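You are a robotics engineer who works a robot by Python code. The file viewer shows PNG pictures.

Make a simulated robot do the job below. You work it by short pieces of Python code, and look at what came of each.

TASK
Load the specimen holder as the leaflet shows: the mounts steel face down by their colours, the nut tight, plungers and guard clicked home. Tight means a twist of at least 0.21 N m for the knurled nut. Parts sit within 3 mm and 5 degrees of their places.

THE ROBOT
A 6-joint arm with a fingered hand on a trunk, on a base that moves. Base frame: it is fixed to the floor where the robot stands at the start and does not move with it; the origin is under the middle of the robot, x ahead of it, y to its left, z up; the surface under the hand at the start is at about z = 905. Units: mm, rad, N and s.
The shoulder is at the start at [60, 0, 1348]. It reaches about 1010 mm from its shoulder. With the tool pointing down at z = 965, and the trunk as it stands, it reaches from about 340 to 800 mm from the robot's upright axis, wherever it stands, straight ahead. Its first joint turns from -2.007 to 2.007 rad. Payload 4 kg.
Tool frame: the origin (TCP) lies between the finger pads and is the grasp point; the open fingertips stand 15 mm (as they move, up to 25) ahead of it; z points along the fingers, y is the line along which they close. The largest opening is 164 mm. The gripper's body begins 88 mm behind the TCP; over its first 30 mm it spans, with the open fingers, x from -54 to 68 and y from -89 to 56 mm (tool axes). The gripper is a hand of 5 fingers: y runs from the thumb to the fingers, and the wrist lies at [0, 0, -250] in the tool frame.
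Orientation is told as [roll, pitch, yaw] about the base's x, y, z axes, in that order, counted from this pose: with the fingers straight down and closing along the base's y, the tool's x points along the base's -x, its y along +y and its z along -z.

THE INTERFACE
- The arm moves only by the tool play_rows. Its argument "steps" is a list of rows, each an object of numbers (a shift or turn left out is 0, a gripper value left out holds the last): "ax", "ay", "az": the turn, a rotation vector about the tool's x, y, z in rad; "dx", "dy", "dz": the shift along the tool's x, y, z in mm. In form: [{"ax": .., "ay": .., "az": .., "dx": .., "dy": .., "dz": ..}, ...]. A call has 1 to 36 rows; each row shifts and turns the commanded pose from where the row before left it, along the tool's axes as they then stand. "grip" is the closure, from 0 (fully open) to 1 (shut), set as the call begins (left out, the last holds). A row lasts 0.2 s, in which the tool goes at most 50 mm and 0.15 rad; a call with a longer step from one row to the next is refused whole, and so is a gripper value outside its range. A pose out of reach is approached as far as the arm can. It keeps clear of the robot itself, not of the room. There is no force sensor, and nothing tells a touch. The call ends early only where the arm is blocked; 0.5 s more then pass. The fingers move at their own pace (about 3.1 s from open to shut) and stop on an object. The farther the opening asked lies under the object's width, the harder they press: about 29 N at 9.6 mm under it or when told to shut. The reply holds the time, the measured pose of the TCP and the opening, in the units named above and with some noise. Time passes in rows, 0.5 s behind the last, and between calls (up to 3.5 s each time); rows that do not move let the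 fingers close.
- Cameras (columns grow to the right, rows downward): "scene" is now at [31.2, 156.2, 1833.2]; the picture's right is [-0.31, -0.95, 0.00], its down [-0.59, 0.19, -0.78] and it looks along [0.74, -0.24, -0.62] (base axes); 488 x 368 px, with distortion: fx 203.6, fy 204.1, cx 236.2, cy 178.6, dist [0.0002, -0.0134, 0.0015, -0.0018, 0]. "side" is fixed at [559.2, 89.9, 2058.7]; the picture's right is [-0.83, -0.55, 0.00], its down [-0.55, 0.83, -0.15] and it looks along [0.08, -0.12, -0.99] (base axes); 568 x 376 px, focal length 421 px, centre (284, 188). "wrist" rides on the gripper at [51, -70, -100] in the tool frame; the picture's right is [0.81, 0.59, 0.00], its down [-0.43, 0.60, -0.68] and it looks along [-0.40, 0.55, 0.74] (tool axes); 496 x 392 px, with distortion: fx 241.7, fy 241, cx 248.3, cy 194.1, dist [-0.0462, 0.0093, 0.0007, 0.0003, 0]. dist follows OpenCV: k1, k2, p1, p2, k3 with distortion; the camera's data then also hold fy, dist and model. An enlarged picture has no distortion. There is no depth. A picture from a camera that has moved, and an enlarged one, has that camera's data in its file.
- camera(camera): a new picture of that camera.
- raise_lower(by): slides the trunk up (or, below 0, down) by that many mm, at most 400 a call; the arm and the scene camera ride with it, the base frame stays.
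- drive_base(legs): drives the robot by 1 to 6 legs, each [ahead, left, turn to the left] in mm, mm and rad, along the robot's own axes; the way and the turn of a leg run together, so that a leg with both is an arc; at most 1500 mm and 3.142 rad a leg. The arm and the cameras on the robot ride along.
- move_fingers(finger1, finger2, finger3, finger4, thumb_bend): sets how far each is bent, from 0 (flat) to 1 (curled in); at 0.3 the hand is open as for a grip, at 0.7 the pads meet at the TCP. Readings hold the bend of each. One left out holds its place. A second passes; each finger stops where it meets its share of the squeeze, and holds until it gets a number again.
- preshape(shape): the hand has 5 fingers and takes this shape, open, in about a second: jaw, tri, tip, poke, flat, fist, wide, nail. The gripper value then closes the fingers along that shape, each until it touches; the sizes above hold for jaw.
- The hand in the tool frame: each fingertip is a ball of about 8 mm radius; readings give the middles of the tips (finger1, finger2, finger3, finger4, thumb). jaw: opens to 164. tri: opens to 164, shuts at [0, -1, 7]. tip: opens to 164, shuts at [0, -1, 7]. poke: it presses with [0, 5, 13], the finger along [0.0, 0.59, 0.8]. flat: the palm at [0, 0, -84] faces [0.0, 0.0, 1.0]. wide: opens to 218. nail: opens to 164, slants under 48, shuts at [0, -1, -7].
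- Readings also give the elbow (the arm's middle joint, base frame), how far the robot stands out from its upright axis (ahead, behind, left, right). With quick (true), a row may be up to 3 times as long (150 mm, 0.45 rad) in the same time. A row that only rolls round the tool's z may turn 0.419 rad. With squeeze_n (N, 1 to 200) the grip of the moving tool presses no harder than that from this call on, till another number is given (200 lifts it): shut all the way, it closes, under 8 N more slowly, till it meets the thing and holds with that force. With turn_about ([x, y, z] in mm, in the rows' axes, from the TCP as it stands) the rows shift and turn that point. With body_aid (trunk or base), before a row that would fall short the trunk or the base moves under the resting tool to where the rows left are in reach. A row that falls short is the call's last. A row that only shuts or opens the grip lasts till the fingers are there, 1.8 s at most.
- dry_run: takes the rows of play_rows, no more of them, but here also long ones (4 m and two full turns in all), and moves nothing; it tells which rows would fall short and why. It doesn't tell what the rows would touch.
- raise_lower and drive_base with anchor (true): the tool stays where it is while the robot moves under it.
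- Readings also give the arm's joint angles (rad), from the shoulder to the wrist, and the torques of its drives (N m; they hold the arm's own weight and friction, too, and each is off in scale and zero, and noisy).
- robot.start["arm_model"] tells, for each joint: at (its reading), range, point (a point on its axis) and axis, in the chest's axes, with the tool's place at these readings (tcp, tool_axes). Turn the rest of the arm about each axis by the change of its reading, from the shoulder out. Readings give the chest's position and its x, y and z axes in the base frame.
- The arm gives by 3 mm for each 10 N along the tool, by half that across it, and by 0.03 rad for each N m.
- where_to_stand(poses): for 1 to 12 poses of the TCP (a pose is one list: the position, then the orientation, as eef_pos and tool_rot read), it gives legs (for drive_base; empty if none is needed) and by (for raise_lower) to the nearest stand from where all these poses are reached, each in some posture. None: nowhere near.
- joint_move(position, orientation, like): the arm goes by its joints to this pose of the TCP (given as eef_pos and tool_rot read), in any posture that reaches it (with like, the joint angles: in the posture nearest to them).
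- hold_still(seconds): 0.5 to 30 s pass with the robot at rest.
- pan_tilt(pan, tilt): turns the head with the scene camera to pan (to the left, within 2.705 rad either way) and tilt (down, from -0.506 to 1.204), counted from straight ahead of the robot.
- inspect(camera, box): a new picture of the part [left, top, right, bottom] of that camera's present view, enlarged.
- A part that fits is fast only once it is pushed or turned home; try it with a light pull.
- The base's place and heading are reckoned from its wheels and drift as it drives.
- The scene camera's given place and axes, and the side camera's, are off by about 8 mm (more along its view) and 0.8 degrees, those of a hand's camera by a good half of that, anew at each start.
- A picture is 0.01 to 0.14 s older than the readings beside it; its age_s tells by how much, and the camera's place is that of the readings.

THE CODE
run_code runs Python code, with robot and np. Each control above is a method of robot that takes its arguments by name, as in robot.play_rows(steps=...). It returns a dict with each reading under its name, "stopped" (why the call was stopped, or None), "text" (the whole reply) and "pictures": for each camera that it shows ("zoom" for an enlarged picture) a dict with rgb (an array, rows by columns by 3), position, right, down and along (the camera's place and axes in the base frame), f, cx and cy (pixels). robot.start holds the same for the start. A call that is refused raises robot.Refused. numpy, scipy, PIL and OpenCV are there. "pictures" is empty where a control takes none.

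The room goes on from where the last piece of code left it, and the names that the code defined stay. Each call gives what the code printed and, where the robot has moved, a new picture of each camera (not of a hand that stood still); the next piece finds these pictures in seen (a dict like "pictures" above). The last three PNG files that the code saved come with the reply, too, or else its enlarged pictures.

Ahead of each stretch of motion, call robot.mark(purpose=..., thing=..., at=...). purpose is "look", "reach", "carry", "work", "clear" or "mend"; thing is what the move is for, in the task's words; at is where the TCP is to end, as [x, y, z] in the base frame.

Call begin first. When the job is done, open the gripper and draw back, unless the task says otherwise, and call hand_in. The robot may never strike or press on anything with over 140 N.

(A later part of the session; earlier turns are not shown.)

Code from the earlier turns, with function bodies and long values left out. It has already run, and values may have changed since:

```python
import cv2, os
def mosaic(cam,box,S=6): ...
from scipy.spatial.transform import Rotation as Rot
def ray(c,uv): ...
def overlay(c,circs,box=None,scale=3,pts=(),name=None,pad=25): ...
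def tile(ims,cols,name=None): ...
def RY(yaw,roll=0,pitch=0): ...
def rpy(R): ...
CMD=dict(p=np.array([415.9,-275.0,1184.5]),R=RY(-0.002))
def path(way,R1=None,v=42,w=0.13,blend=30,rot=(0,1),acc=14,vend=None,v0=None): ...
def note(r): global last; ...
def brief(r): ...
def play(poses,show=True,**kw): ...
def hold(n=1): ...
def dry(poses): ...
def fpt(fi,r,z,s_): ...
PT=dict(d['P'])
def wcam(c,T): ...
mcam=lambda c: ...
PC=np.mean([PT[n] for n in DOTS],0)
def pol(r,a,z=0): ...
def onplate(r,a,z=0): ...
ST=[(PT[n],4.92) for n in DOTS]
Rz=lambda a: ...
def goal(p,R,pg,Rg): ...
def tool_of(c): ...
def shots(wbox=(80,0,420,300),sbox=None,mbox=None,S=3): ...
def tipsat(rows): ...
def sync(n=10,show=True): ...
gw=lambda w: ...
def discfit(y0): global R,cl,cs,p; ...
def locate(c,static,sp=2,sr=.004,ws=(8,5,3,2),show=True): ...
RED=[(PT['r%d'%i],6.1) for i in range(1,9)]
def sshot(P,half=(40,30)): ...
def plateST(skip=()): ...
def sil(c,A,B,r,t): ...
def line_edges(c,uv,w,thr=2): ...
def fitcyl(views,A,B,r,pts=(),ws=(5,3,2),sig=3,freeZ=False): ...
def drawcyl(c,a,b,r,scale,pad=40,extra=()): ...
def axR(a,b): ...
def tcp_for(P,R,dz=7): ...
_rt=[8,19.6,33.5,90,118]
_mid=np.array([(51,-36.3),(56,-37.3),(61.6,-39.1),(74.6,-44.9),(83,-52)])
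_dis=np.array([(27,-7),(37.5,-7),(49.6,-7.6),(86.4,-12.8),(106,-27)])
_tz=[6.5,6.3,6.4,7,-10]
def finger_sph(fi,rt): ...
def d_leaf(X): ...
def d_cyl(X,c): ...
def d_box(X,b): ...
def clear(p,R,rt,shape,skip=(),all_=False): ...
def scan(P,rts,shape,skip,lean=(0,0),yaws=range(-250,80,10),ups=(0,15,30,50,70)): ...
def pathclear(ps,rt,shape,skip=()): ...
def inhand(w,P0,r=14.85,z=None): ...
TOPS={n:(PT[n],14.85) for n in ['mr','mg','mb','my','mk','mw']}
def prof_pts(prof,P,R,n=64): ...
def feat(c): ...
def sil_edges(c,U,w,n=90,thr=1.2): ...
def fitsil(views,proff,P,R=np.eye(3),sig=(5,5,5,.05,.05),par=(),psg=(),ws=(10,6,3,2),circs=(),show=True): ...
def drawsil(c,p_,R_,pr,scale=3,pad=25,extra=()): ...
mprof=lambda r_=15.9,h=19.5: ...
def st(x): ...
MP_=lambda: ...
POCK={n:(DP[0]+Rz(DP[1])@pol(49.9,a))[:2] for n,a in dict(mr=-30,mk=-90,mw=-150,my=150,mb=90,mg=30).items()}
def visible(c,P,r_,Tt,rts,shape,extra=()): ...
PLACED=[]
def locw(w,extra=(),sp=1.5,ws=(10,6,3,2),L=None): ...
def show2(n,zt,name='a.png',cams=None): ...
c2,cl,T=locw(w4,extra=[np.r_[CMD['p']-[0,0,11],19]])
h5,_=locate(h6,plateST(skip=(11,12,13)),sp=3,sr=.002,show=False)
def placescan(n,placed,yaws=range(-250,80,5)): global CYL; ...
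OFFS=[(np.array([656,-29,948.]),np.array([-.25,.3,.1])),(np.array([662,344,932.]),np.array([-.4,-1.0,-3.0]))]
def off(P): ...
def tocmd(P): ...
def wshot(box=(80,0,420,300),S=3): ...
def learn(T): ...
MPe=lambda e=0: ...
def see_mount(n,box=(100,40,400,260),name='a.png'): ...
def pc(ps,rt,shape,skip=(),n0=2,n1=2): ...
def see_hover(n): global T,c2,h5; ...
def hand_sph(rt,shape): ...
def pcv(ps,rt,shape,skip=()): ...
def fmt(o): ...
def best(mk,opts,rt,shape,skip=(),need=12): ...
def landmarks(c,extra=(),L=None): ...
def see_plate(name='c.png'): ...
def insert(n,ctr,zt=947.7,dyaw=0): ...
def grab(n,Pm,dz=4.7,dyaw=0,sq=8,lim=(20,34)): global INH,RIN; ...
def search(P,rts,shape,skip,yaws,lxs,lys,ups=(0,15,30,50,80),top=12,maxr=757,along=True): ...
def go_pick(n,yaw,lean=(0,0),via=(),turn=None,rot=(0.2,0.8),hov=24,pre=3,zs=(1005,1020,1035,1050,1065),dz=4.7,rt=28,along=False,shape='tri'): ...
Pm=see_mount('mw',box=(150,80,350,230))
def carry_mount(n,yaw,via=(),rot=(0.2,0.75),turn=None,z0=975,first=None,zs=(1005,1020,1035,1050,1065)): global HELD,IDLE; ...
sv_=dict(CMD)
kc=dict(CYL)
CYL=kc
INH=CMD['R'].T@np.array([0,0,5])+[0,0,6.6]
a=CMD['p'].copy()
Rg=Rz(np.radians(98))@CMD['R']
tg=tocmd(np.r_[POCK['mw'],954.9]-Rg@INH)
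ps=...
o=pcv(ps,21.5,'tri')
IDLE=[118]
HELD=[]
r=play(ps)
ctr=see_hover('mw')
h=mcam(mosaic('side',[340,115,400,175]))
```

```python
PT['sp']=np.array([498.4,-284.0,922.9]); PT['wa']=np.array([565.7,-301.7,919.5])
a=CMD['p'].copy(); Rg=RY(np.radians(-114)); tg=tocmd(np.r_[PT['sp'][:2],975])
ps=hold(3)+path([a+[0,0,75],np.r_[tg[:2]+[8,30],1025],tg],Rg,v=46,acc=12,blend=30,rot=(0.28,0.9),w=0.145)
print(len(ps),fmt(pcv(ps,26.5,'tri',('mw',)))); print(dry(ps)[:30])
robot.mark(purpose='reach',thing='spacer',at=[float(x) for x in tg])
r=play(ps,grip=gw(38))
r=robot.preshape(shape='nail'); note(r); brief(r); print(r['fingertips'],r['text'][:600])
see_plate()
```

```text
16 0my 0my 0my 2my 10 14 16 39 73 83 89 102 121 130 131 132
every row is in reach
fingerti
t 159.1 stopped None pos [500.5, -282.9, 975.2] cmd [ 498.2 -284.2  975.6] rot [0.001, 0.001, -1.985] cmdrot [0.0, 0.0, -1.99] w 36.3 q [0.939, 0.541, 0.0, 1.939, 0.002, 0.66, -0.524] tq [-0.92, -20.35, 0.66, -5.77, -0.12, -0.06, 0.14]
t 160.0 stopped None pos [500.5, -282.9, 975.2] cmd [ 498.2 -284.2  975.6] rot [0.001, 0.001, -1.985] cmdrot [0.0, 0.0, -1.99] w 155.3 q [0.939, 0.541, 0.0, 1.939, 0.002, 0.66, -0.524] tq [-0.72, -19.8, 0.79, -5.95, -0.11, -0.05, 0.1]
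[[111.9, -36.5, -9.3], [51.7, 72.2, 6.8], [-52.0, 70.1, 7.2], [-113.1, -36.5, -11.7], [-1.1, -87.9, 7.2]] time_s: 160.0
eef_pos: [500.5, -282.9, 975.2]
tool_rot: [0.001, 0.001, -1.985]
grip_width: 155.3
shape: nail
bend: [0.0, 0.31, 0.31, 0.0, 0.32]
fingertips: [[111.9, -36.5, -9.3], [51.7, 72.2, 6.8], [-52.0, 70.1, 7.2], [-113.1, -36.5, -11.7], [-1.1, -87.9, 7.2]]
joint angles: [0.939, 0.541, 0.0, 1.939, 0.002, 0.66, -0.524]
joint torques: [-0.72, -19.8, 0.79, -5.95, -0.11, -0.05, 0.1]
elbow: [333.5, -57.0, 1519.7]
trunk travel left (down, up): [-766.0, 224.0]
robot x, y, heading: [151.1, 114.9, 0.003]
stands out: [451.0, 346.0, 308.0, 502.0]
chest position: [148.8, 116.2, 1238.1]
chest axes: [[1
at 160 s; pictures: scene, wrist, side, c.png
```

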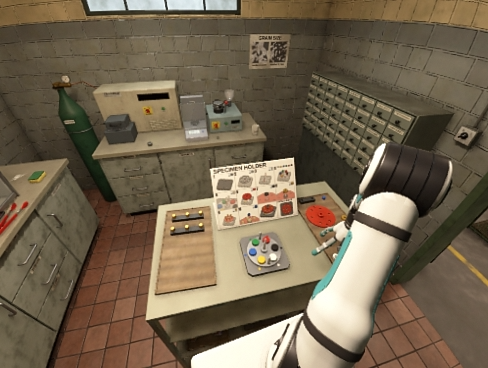

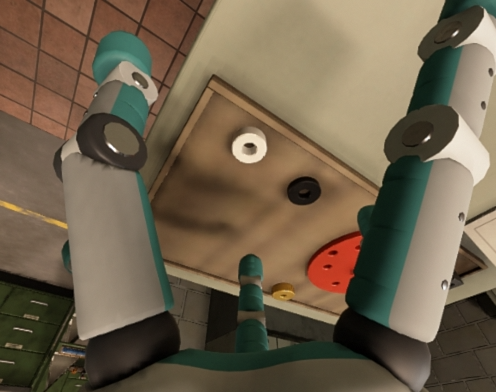

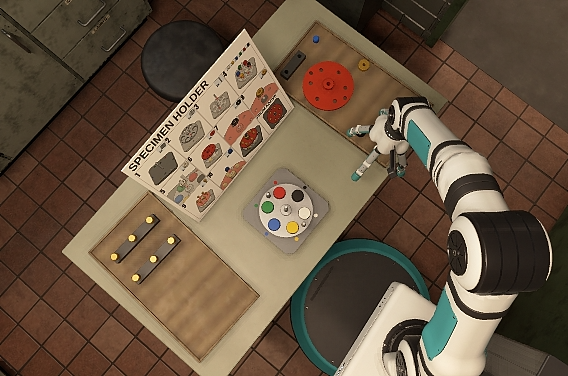

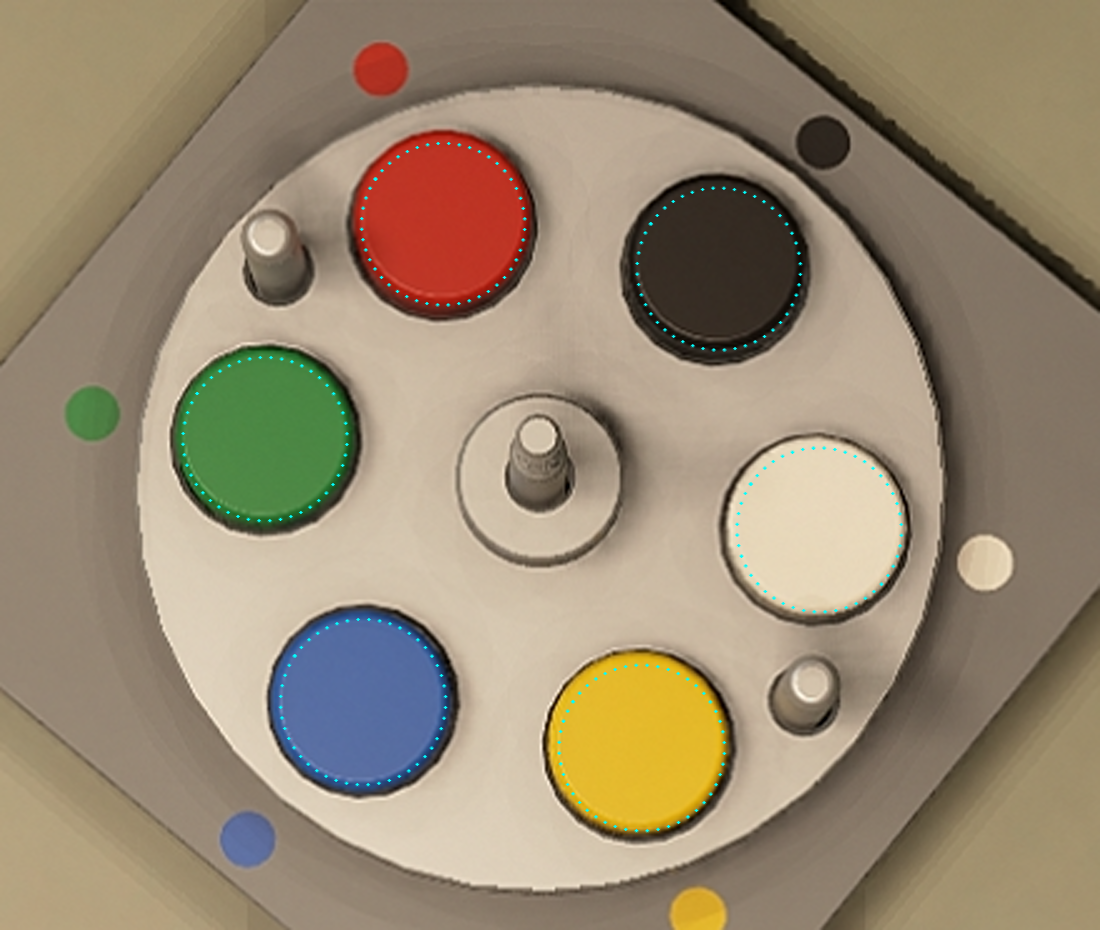

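```python
w=wshot(box=(190,100,380,330),S=5)
overlay(w,[np.r_[PT['sp'],13],np.r_[PT['sp'][:2],912.7,13],np.r_[PT['sp'],5.5],np.r_[PT['wa'],15],np.r_[PT['wa'][:2],912.7,15],np.r_[PT['wa'],5.5]]+[np.r_[q[0],q[1]] for q in RED]+[np.r_[715,-363.4,920.7,72.7],np.r_[663.1,-470.8,926.3,16]],box=[0,0,3000,3000],scale=1.2,name='a.png')
```

```text
at 160 s; pictures: a.png
```

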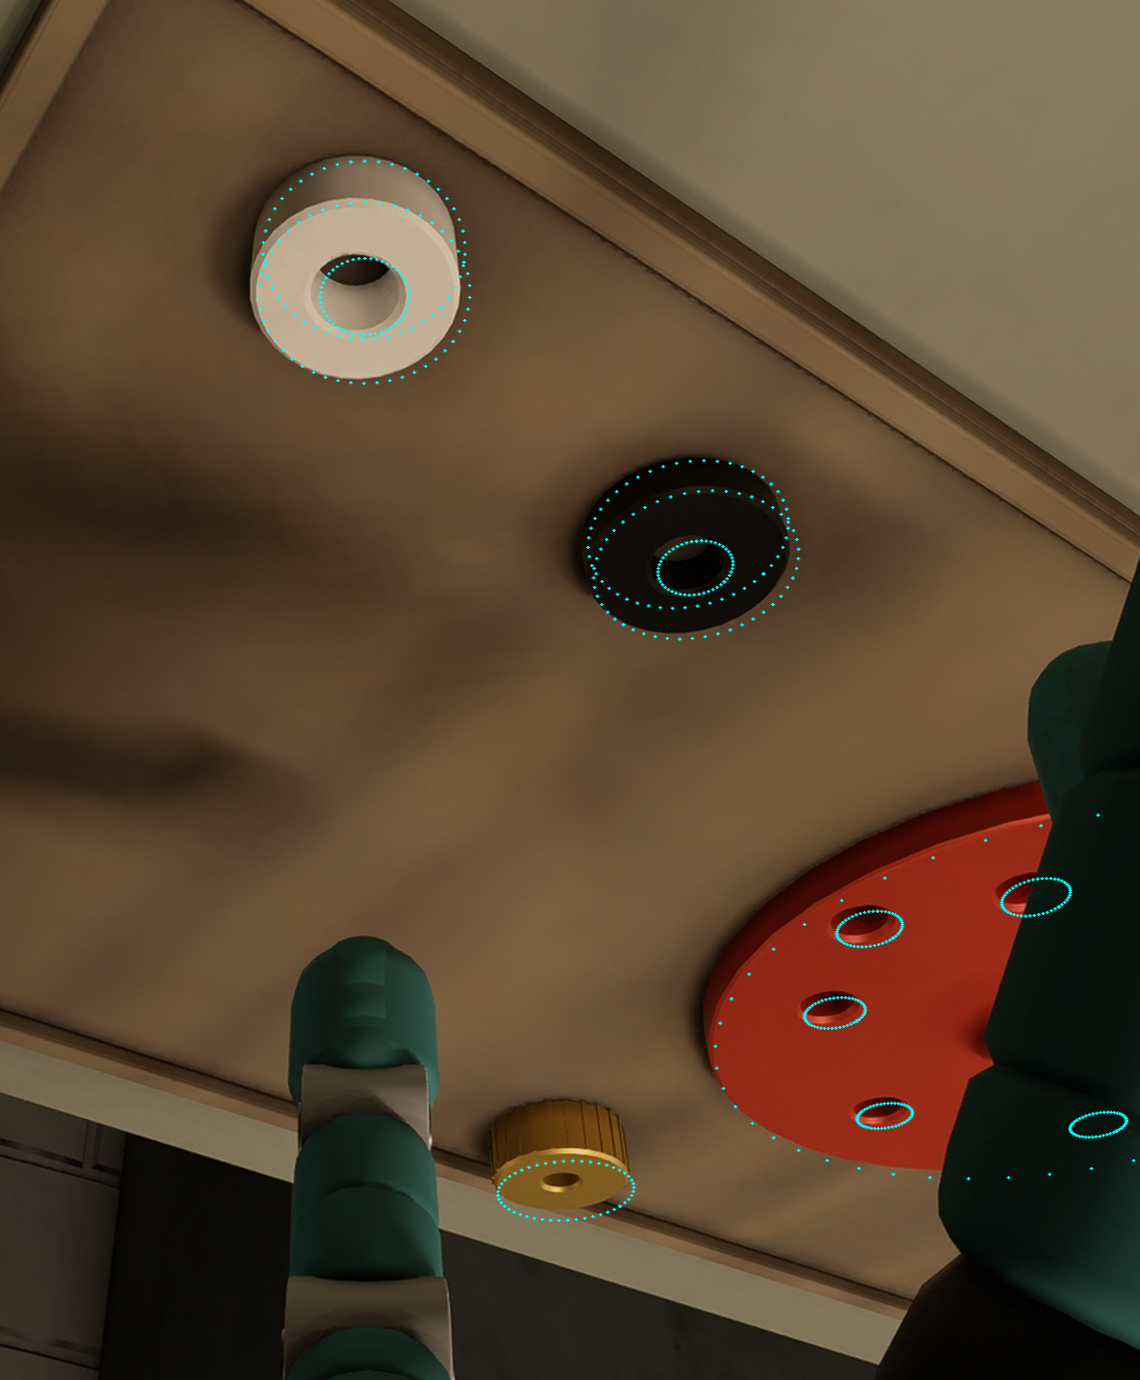

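```python
CP=lambda r_,h_,c_=0.6:[(0,r_-c_),(-c_,r_),(-h_+c_,r_),(-h_,r_-c_)]
osp=fitsil([h],lambda r_:CP(r_,10),PT['sp'],sig=(2,2,.01,1e-4,1e-4),par=(12.9,),psg=(1,),ws=(10,6,3,2))
owa=fitsil([h],lambda r_:CP(r_,6),PT['wa']-[0,0,.8],sig=(2,2,.01,1e-4,1e-4),par=(14.8,),psg=(1,),ws=(10,6,3,2))
for o_,hh in ((osp,10),(owa,6)):
    r_=o_[2][1][1]
    q=fitsil([w],lambda h_:CP(r_,h_),o_[0],sig=(4,4,4,1e-4,1e-4),par=(hh,),psg=(1.5,),ws=(12,8,5,3,2),circs=[(0,r_-0.6)])
    print(q[0]-o_[0])
    if hh==10: qs=q
    else: qw=q
tile([drawsil(w,*qs,scale=3,pad=20),drawsil(w,*qw,scale=3,pad=20),drawsil(h,*osp,scale=6,pad=20),drawsil(h,*owa,scale=6,pad=20)],2,'a.png')
c3,cl=locate(w,[(q[0],q[1]) for q in RED[2:6]]+[(osp[0],osp[2][0][1]),(osp[0],6.1),(owa[0],owa[2][0][1])],sp=2,sr=.002,ws=(10,6,3,2)); print(tool_of(c3)[0]-CMD['p'],off(CMD['p']))
```

```text
fit [ 497.86 -284.15  922.9 ] tilt deg [0. 0.] par [13.23] n 85 in 85
 fit [ 565.39 -302.19  918.7 ] tilt deg [-0.  0.] par [14.94] n 90 in 90
 fit [ 497.87 -285.41  920.98] tilt deg [0. 0.] par [11.68] n 112 in 102
[ 0.   -1.26 -1.92]
 fit [ 565.91 -303.14  917.53] tilt deg [ 0. -0.] par [7.9] n 126 in 118
[ 0.52 -0.96 -1.17]
 located: shift [ 0.45 -0.1   0.39] turn [-0.57 -2.53  1.11] {0: (32, 0.6), 1: (34, 0.5), 2: (34, 1.1), 3: (15, 1.1), 4: (21, 0.5), 5: (23, 1.4), 6: (17, 0.6)}
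[ 1.    0.1  -0.05] [ 0.2   0.2  -0.61]
at 160 s; pictures: a.png
```

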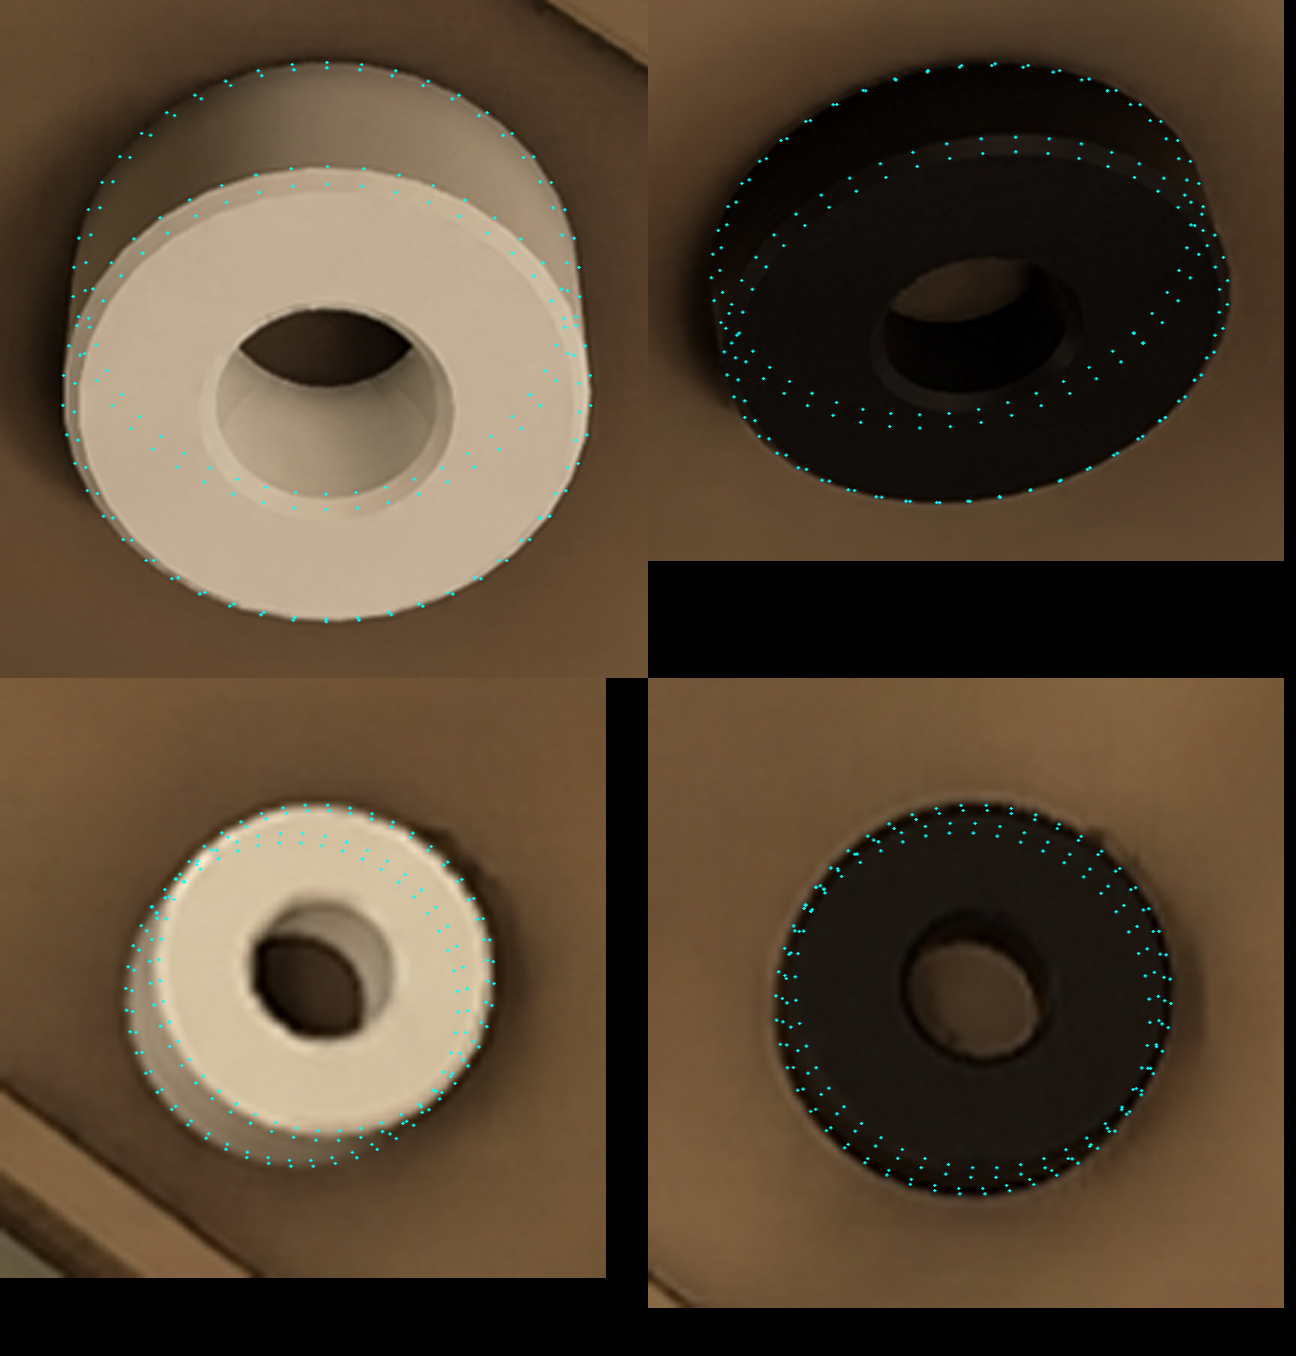

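```python
SPe=lambda e=0:CP(13.0+e,11.76,0.8); WAe=lambda e=0:CP(14.7+e,7.84,0.7)
qs=fitsil([w],SPe,np.r_[qs[0][:2],924.0],sig=(4,4,.05,1e-4,1e-4),par=(0,),psg=(.5,),ws=(12,8,5,3,2))
qw=fitsil([w],WAe,np.r_[qw[0][:2],920.1],sig=(4,4,.05,1e-4,1e-4),par=(0,),psg=(.5,),ws=(12,8,5,3,2))
PT['sp']=qs[0]; PT['wa']=qw[0]
OFFS.append((np.r_[PT['sp'][:2],975],off(CMD['p'])))
tg=tocmd(np.r_[PT['sp'][:2],943])
robot.mark(purpose='reach',thing='spacer',at=[float(tg[0]),float(tg[1]),922.])
ps=path([tg],v=4,acc=2); print(len(ps))
r=play(ps,grip=gw(37),squeeze_n=200); print(r['fingertips'],r['bend'])
w=wshot(box=(120,60,380,280),S=5)
overlay(w,[np.r_[PT['sp']+[0,0,z],r_] for z,r_ in SPe()],box=[0,0,3000,3000],scale=1,name='a.png')
```

```text
fit [ 496.94 -283.84  924.  ] tilt deg [-0. -0.] par [0.01] n 90 in 90
 fit [ 564.   -301.48  920.1 ] tilt deg [ 0. -0.] par [0.05] n 89 in 87
9
t 162.4 stopped None pos [499.7, -282.7, 942.4] cmd [ 496.7 -284.   943.6] rot [0.001, 0.001, -1.985] cmdrot [0.0, 0.0, -1.99] w 50.6 q [0.941, 0.609, 0.0, 1.936, 0.002, 0.595, -0.525] tq [-0.67, -20.36, 0.71, -5.85, -0.12, -0.09, 0.09]
[[111.4, -36.0, -9.2], [17.1, 23.3, -6.9], [-16.4, 24.0, -7.1], [-113.1, -36.5, -11.7], [0.5, -35.0, -3.6]] [0.0, 0.64, 0.64, 0.0, 0.49]
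at 163 s; pictures: scene, wrist, side, a.png
```

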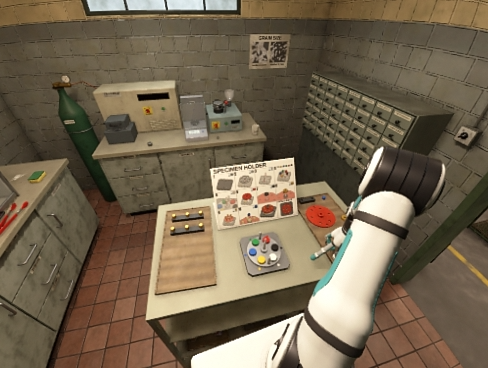

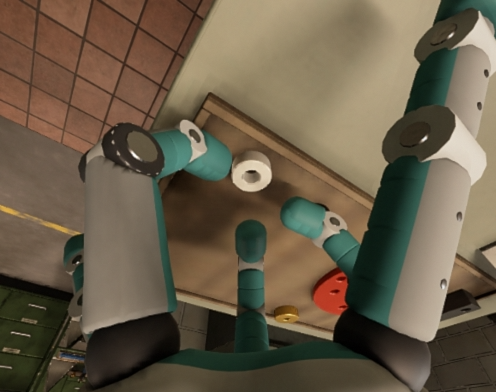

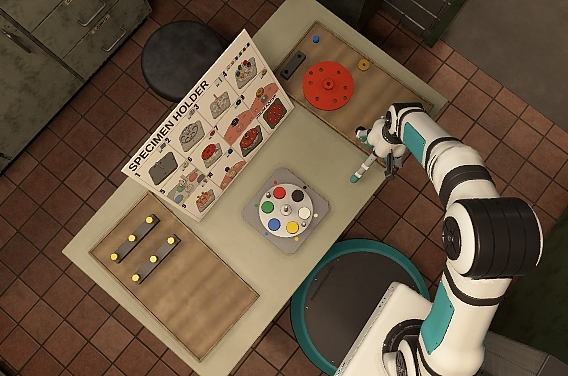

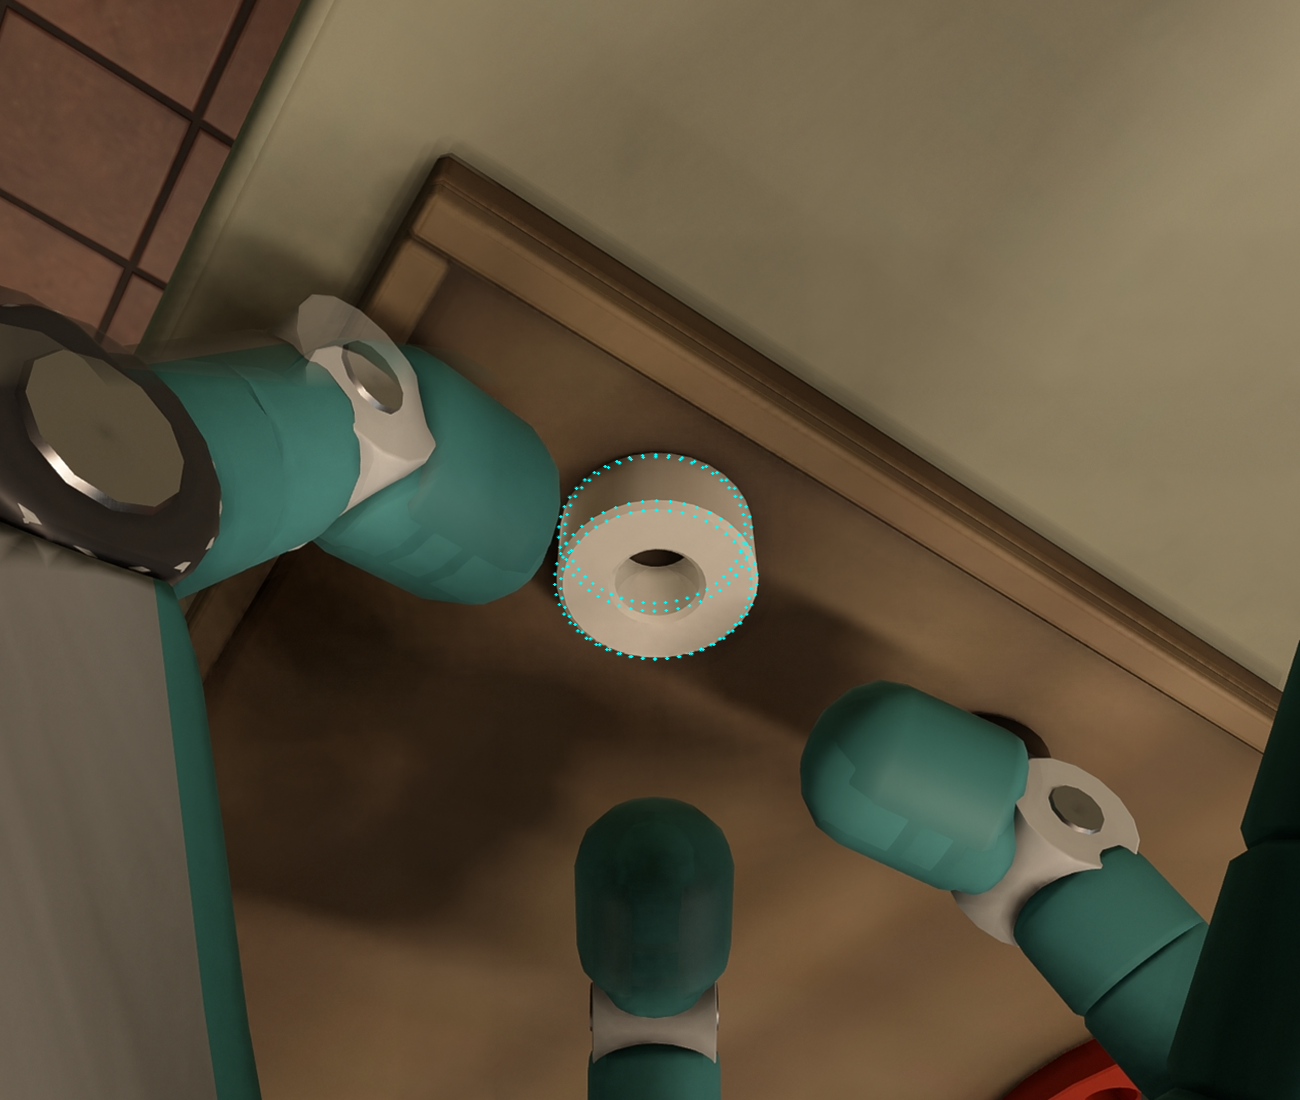

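```python
w=wshot(box=(120,60,380,280),S=5)
qs2=fitsil([w],SPe,PT['sp'],sig=(2,2,2,1e-4,1e-4),par=(0,),psg=(.02,),ws=(8,5,3,2),circs=[(0,12.2)])
qs1=fitsil([w],SPe,PT['sp'],sig=(2,2,.02,1e-4,1e-4),par=(0,),psg=(.3,),ws=(8,5,3,2))
h=mcam(mosaic('side',[340,115,420,190]))
tile([overlay(w,[np.r_[qs2[0]+[0,0,z],r_] for z,r_ in SPe()],box=[0,0,3000,3000],scale=.7),cv2.resize(h['rgb'],None,fx=1.7,fy=1.7,interpolation=cv2.INTER_CUBIC)],2,'a.png')
print(robot.dry_run(steps=[dict(dz=0)])['text'])
```

```text
fit [ 496.93 -283.45  924.13] tilt deg [ 0. -0.] par [0.01] n 130 in 123
 fit [ 496.96 -283.52  924.  ] tilt deg [-0.  0.] par [0.03] n 90 in 90
every row is in reach
fingertips at the last pose, as now bent (base frame): [[512.0, -166.0, 952.0], [525.0, -278.0, 950.0], [512.0, -306.0, 951.0], [421.0, -371.0, 954.0], [471.0, -270.0, 949.0]]
at 163 s; pictures: scene, wrist, side, a.png
```

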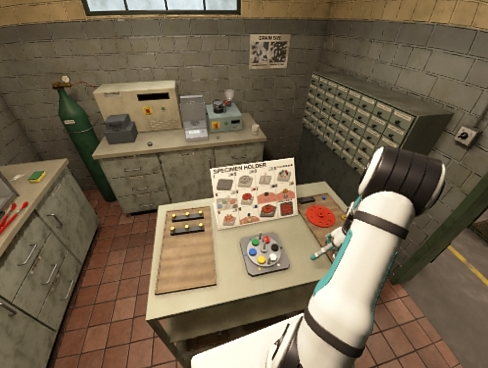

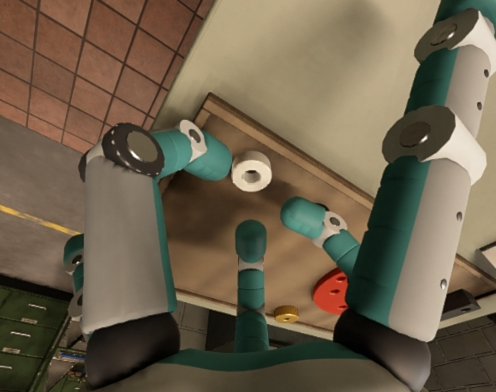

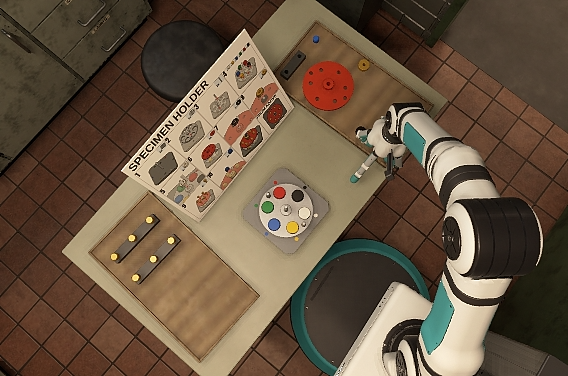

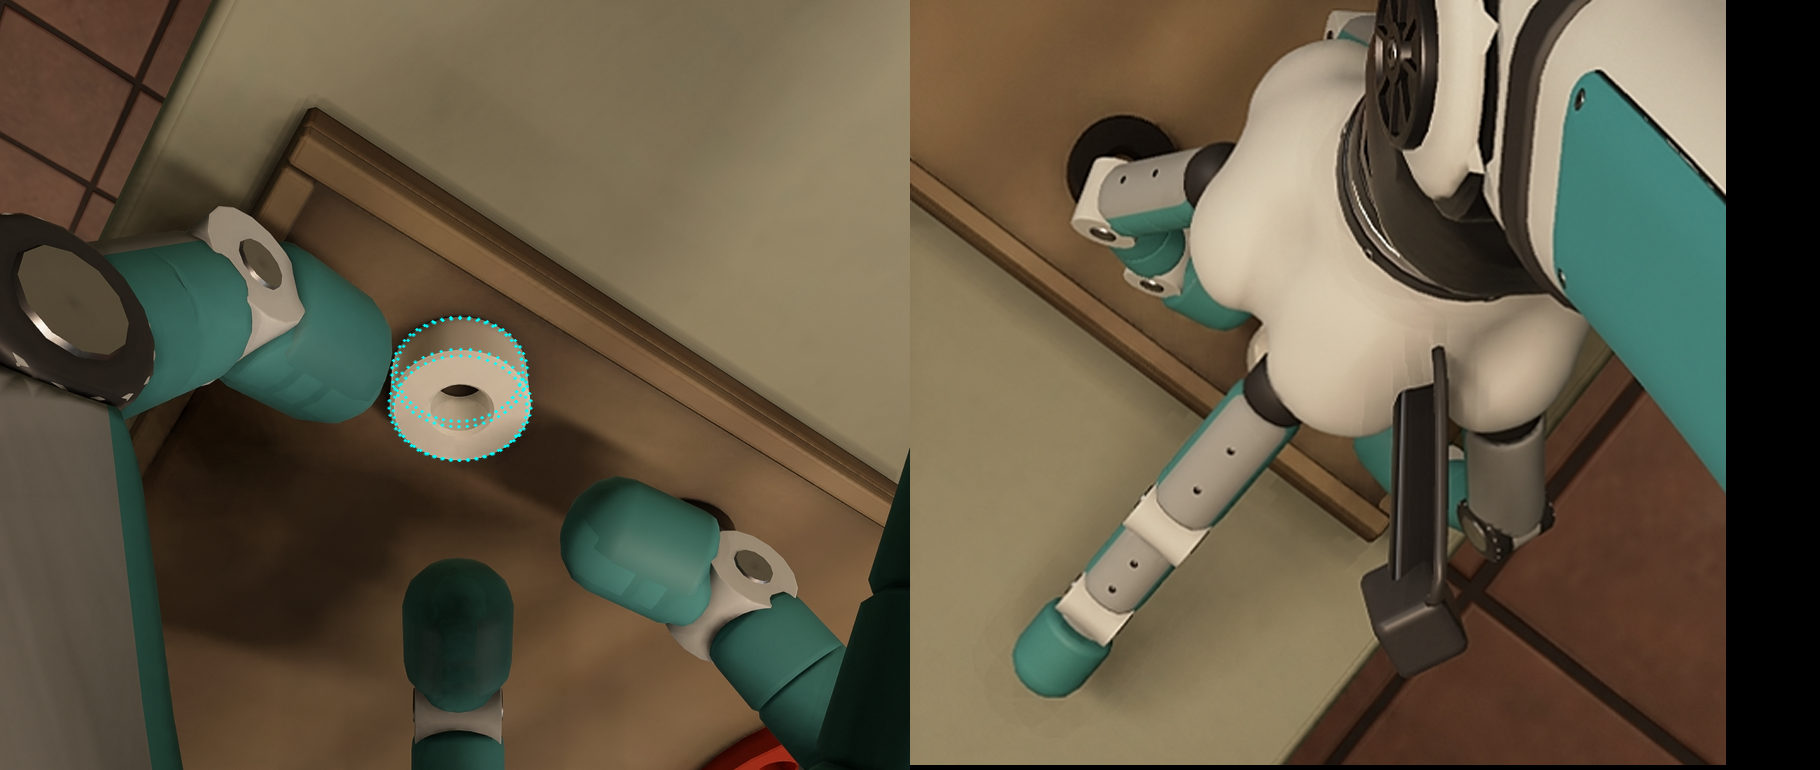

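```python
print(_rt,_mid,_dis,_tz)
wt=wcam(w,(np.zeros(3),np.eye(3)))
def onfinger(fi,uv,side):
    o=fpt(fi,0,0,side); e=fpt(fi,1,0,side)-o; n=np.cross(e,[0,0,1]); d=ray(wt,np.array(uv,float)); t=((o-wt['position'])@n)/(d@n); X=wt['position']+t*d
    return ((X-o)@e).round(1),X[2].round(1)
for fi,uv in ((2,(752,566)),(5,(260,263)),(5,(70,300))):
    print(fi,[onfinger(fi,np.array(uv)/.7,s) for s in (-9,9)])
```

```text
[8, 19.6, 33.5, 90, 118] [[ 51.  -36.3]
 [ 56.  -37.3]
 [ 61.6 -39.1]
 [ 74.6 -44.9]
 [ 83.  -52. ]] [[ 27.   -7. ]
 [ 37.5  -7. ]
 [ 49.6  -7.6]
 [ 86.4 -12.8]
 [106.  -27. ]] [6.5, 6.3, 6.4, 7, -10]
2 [(np.float64(46.2), np.float64(-13.1)), (np.float64(63.1), np.float64(6.0))]
5 [(np.float64(42.6), np.float64(21.0)), (np.float64(53.0), np.float64(-13.0))]
5 [(np.float64(63.9), np.float64(-18.3)), (np.float64(68.4), np.float64(-41.5))]
at 163 s; pictures: none, as the robot has not moved
```

```python
PT['sp']=qs1[0]
tg=tocmd(np.r_[PT['sp'][:2],913.8])
r=play(path([tg+[0,0,8],tg],v=9,acc=3,blend=3,vend=1)); print(r['fingertips']); assert r['stopped'] is None
r=play(hold(1),grip=1.0,squeeze_n=5); print(r['fingertips'])
w=wshot(box=(120,80,380,300),S=5)
overlay(w,[np.r_[PT['sp']+[0,0,z],r_] for z,r_ in SPe()],box=[0,0,3000,3000],scale=1,name='a.png')
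```

```text
t 164.4 stopped None pos [499.9, -282.3, 913.7] cmd [ 496.8 -283.7  914.4] rot [0.001, 0.001, -1.985] cmdrot [0.0, 0.0, -1.99] w 36.9 q [0.941, 0.674, 0.0, 1.923, 0.002, 0.543, -0.527] tq [-0.78, -20.67, 0.76, -5.34, -0.15, -0.07, 0.15]
[[113.0, -37.4, -10.8], [15.2, 21.3, -6.9], [-15.1, 20.7, -7.6], [-113.3, -35.5, -11.6], [0.1, -26.0, -8.2]]
t 165.5 stopped None pos [499.9, -282.1, 913.5] cmd [ 496.8 -283.7  914.4] rot [0.001, 0.001, -1.985] cmdrot [0.0, 0.0, -1.99] w 23.2 q [0.941, 0.674, 0.0, 1.923, 0.003, 0.543, -0.527] tq [-0.67, -20.76, 0.72, -5.16, -0.18, -0.09, 0.16]
[[109.4, -35.7, -9.3], [11.8, 14.0, -7.7], [-11.6, 15.7, -7.1], [-111.3, -35.9, -9.1], [0.0, -20.8, -8.0]]
at 166 s; pictures: scene, wrist, side, a.png
```

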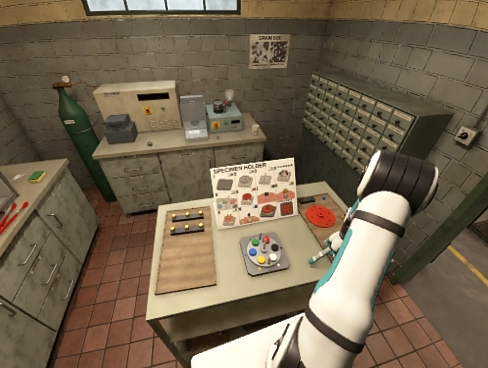

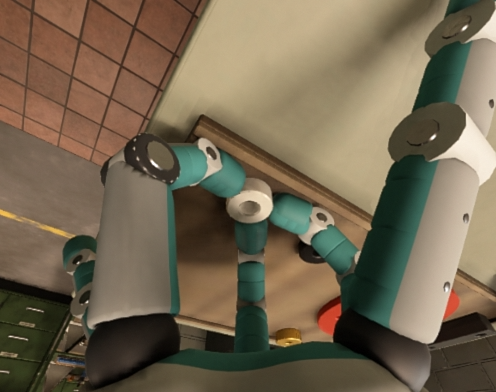

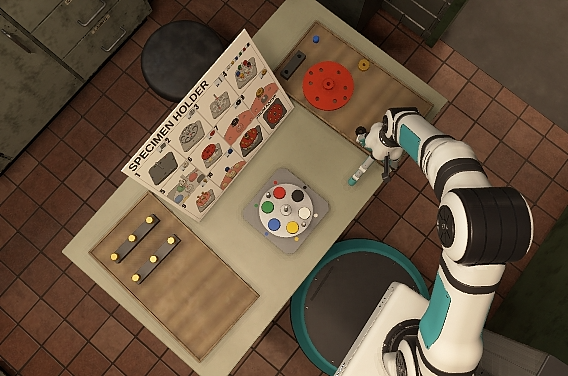

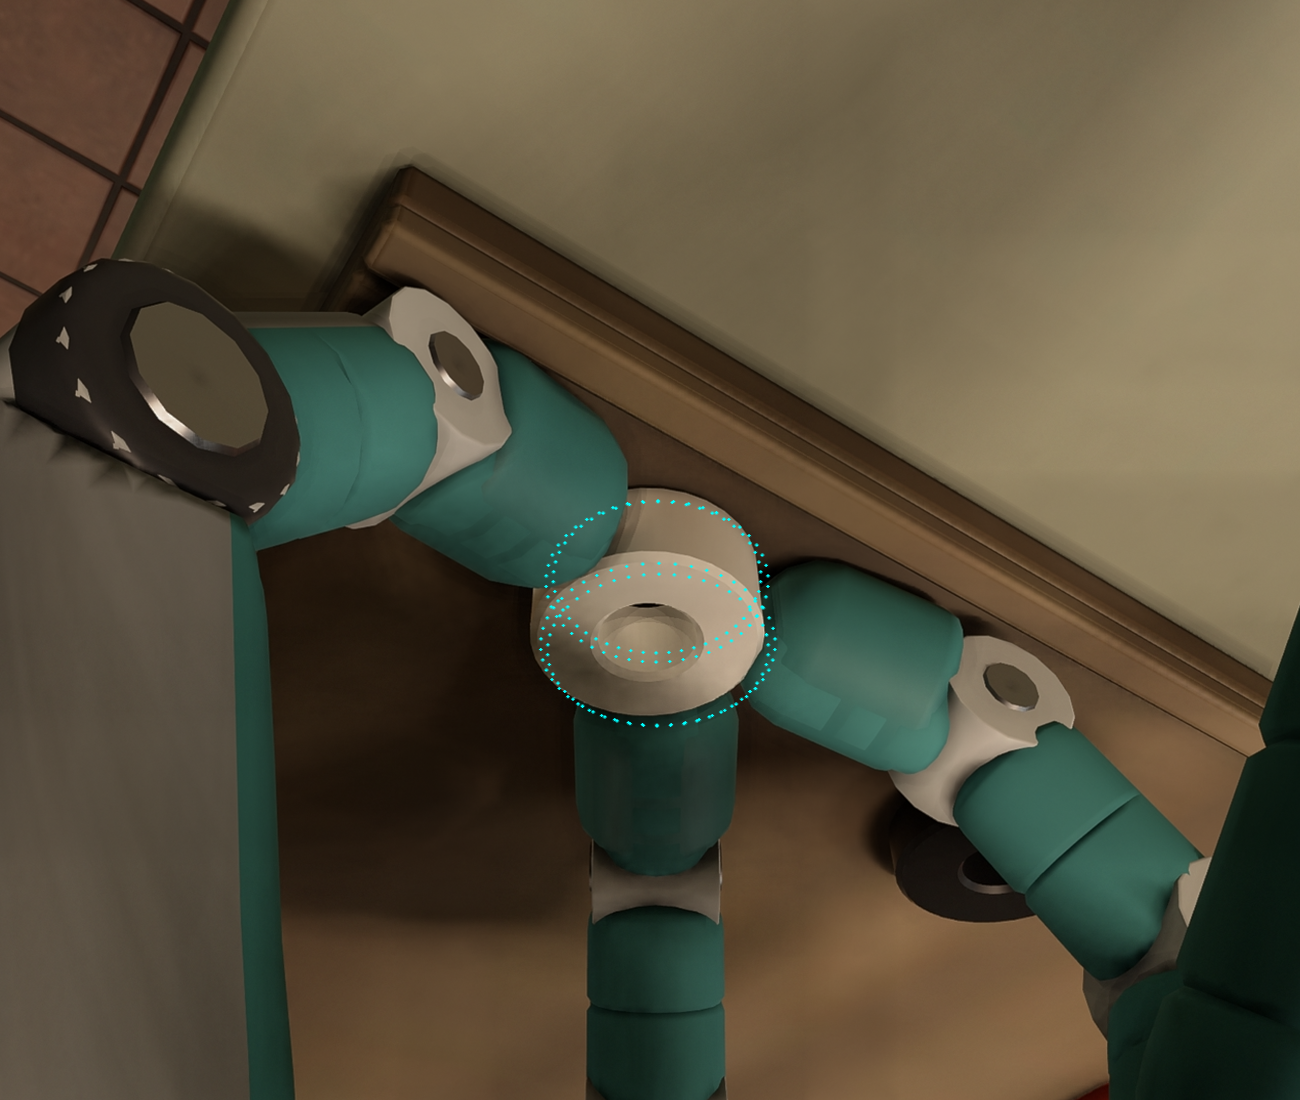

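```python
a=CMD['p'].copy(); Rg=RY(np.radians(-26)); STUD=np.array([615.6,-0.15,1010.3])
up=[(a+[0,0,z],CMD['R']) for z in (5,13,22)]
CMD['p']=up[-1][0]
tg=tocmd(np.r_[STUD[:2],1010.3+7])
ps=path([a+[0,0,70],np.r_[tg[:2]+[-25,-60],1036],np.r_[tg[:2],1036],tg],Rg,v=44,acc=12,blend=40,rot=(0.12,0.85),w=0.145,v0=12)
CMD['p']=a; ps=up+ps; print(len(ps),dry(ps)[:25])
robot.mark(purpose='carry',thing='spacer',at=[615.6,-0.2,945.5])
r=play(ps); print(r['fingertips'])
w4=wshot(box=(40,0,460,280)); c2,cl,T=locw(w4,extra=[np.r_[CMD['p']+[0,0,4],15]])
overlay(c2,cl,box=[0,0,2000,2000],scale=1,name='a.png')
```

```text
19 every row is in reach
fin
t 170.4 stopped None pos [617.7, 2.3, 1016.7] cmd [ 615.4   -0.2 1017.8] rot [0.0, -0.005, -0.449] cmdrot [0.0, 0.0, -0.454] w 23.8 q [0.274, 0.314, 0.0, 2.168, -0.002, 0.654, -1.393] tq [-0.44, -16.25, 0.76, -5.79, -0.08, 0.01, 0.03]
[[93.1, -29.6, 2.2], [11.8, 14.0, -7.7], [-11.6, 15.7, -7.1], [-92.2, -29.6, 2.6], [0.4, -19.6, -7.1]]
 located: shift [ 1.03  1.2  -1.3 ] turn [-0.28 -0.77  0.16] {0: (36, 0.1), 1: (18, 0.1), 2: (36, 0.3), 3: (32, 0.1), 4: (26, 0.6)}
 tool [ 616.7     1.04 1016.05] cmd [ 615.38   -0.23 1017.82] [ 0.08 -0.81  0.16]
at 170 s; pictures: scene, wrist, side, a.png
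```

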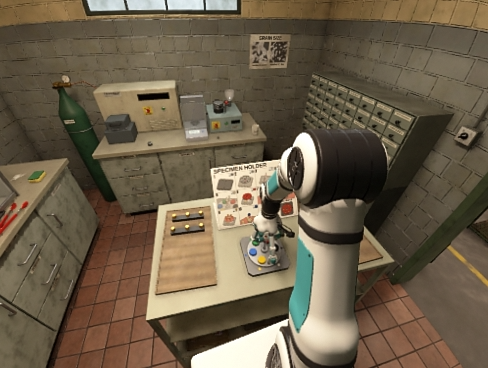

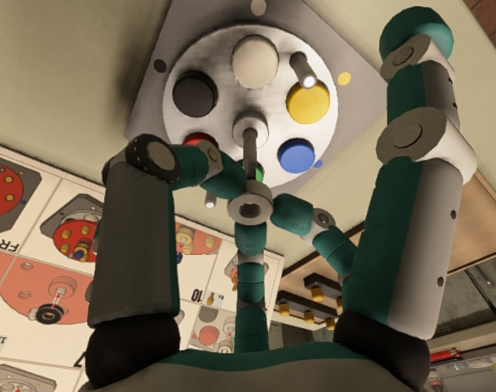

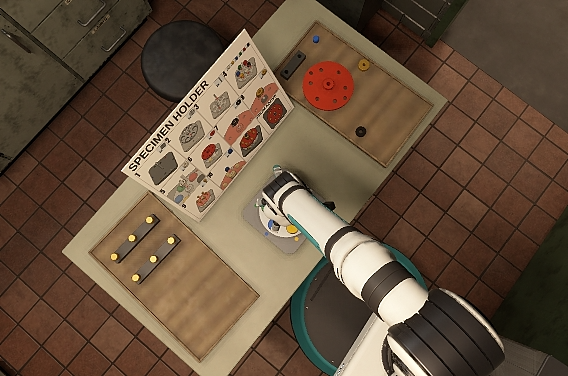

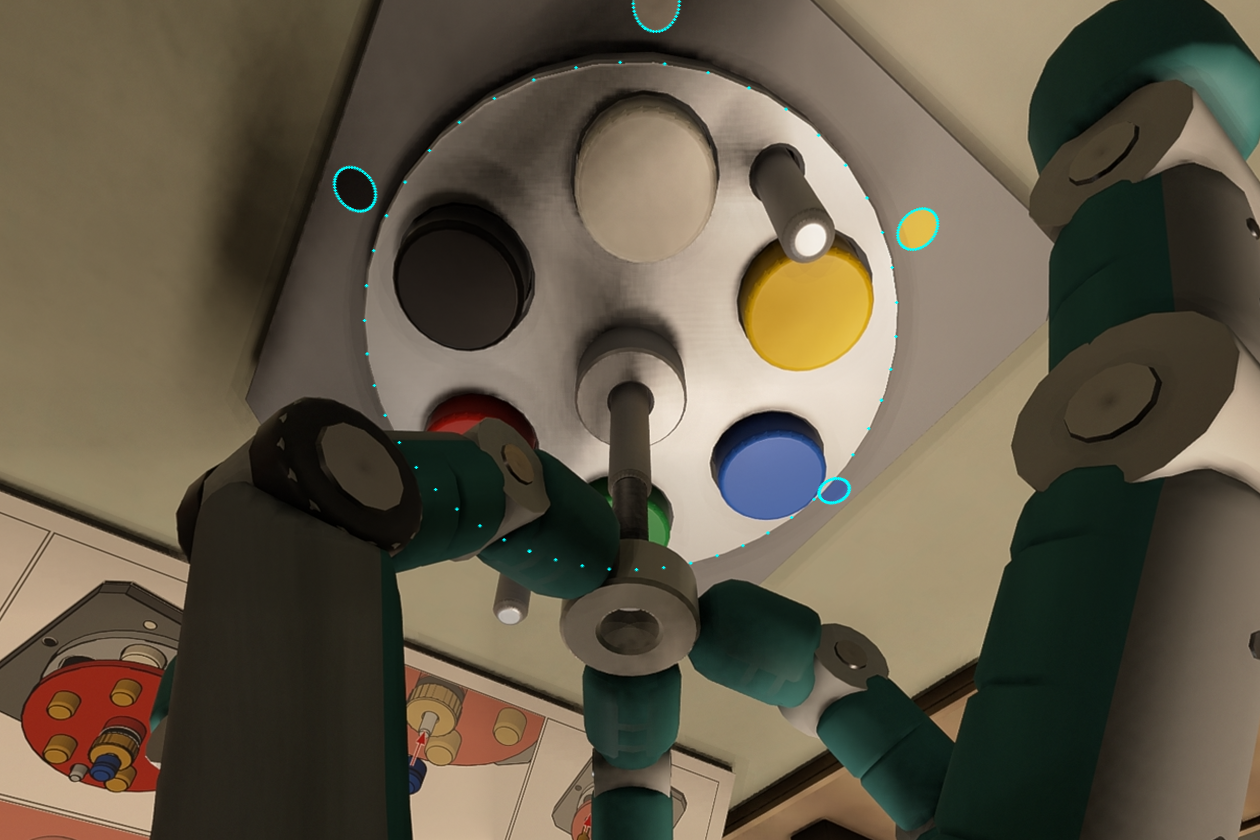

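```python
def see_ring(prof,P0,circs,name='b.png',box=(190,130,320,260),extra=()):
    global wz,h5
    wz=wcam(mosaic('wrist',list(box),S=6),T)
    h6=sshot(PC+[0,0,55],half=(40,36)); h5,_=locate(h6,ST+plateST()[14:],sp=3,sr=.002,ws=(5,3,2),show=False)
    o=fitsil([wz],prof,P0,sig=(2,2,1,.04,.04),par=(0,),psg=(.03,),ws=(14,9,5,3,2),circs=circs)
    o2=fitsil([wz,h5],prof,o[0],o[1],sig=(1,1,1,.02,.02),par=(0,),psg=(.03,),ws=(4,3,2),circs=circs)
    ex=[np.r_[STUD,3],np.r_[STUD-[0,0,27],4.9],np.r_[STUD[:2],950,4.9]]+list(extra)
    tile([drawsil(wz,*o2,scale=1.6,pad=60,extra=ex[:2]),drawsil(h5,*o2,scale=5,pad=40,extra=ex)],2,name)
    return o2
o=see_ring(SPe,T[0]+[0,0,10.2],[(0,12.2),(0,6.3)])
print('bottom centre off stud',(o[0]-o[1][:,2]*11.76)-STUD)
```

```text
fit [ 616.89    0.1  1026.42] tilt deg [-0.17 -1.05] par [0.03] n 155 in 137
 fit [ 616.96    0.14 1026.33] tilt deg [-0.2  -1.09] par [0.04] n 293 in 257
bottom centre off stud [1.4  0.52 4.27]
at 170 s; pictures: b.png
```

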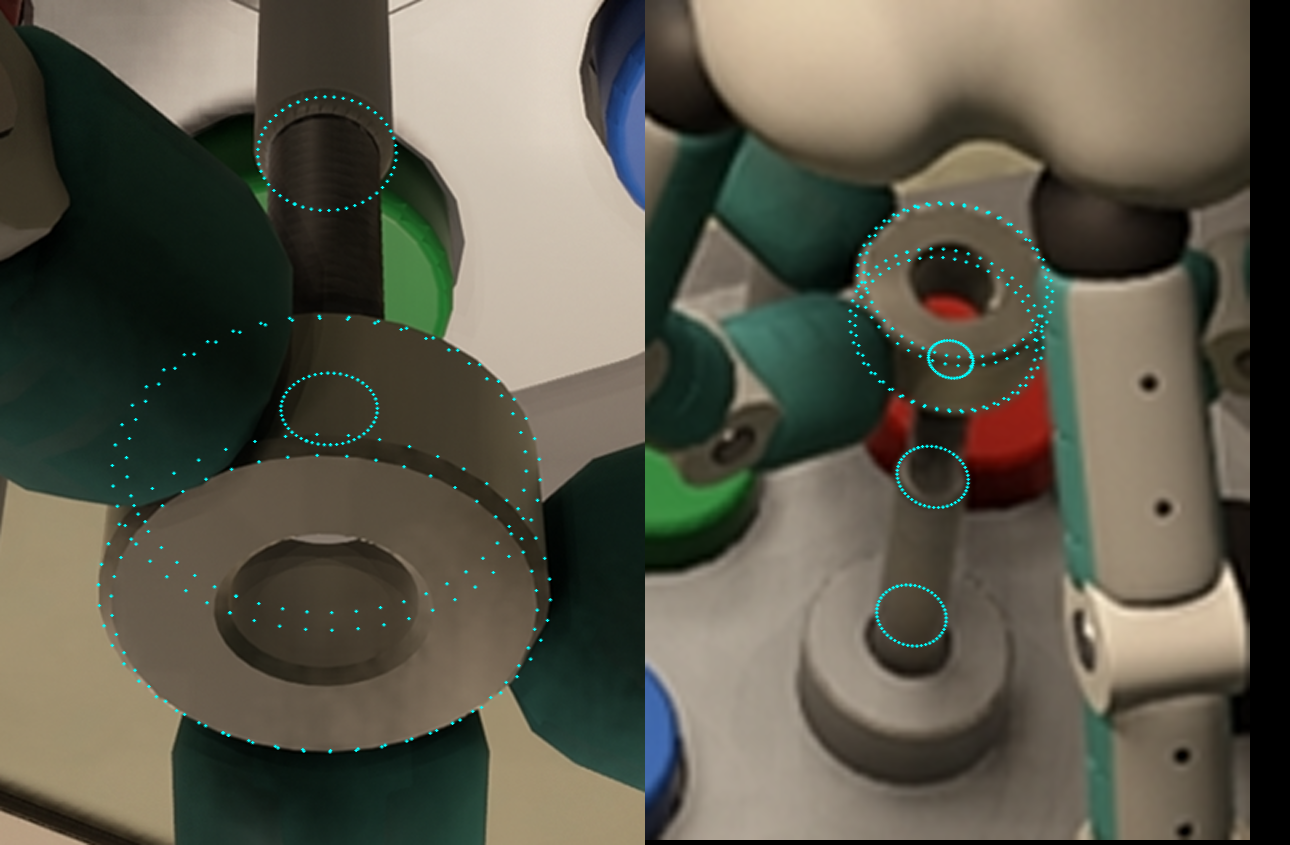

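```python
def level(o,ctr,pg):
    """commanded pose that brings the part's point ctr to pg with its axis upright"""
    ax=o[1][:,2]; Q=Rot.align_vectors([[0,0,1.]],[ax])[0].as_matrix()
    return CMD['p']+(np.asarray(pg)+Q@(T[0]-ctr)-T[0]),Q@CMD['R']
ctr=o[0]-o[1][:,2]*5.9
tg,Rg=level(o,ctr,np.r_[STUD[:2],994.5])
r=play(path([tg+[0,0,23.5],tg],Rg,v=8,acc=3,blend=2,rot=(0,.15))); assert r['stopped'] is None
w4=wshot(box=(40,0,460,280)); c2,cl,T=locw(w4,extra=[np.r_[CMD['p']+[0,0,4],15]])
o=see_ring(SPe,T[0]+[0,-.9,10.2],[(0,12.2),(0,6.3)])
print('centre off stud',(o[0]-o[1][:,2]*5.9)-STUD)
```

```text
t 171.8 stopped None pos [615.3, 1.5, 990.6] cmd [614.   -0.7 991.9] rot [-0.019, -0.004, -0.447] cmdrot [-0.019, -0.005, -0.454] w 23.4 q [0.267, 0.37, 0.0, 2.176, -0.035, 0.593, -1.358] tq [-0.82, -16.2, 0.76, -5.8, -0.15, -0.12, 0.14]
 located: shift [-0.21  0.6  -0.38] turn [ 0.54 -0.29 -0.19] {0: (36, 0.1), 1: (36, 0.4), 2: (36, 0.3), 3: (28, 0.2), 4: (25, 0.7)}
 tool [614.04   0.02 991.  ] cmd [613.98  -0.73 991.87] [ 0.61 -0.03 -0.2 ]
 fit [ 614.58    0.04 1001.16] tilt deg [-0.87  2.57] par [0.01] n 138 in 114
 fit [ 614.61    0.06 1001.13] tilt deg [-0.95  2.58] par [0.03] n 280 in 250
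centre off stud [ -0.89  -0.05 -15.07]
at 172 s; pictures: scene, wrist, side, b.png
```

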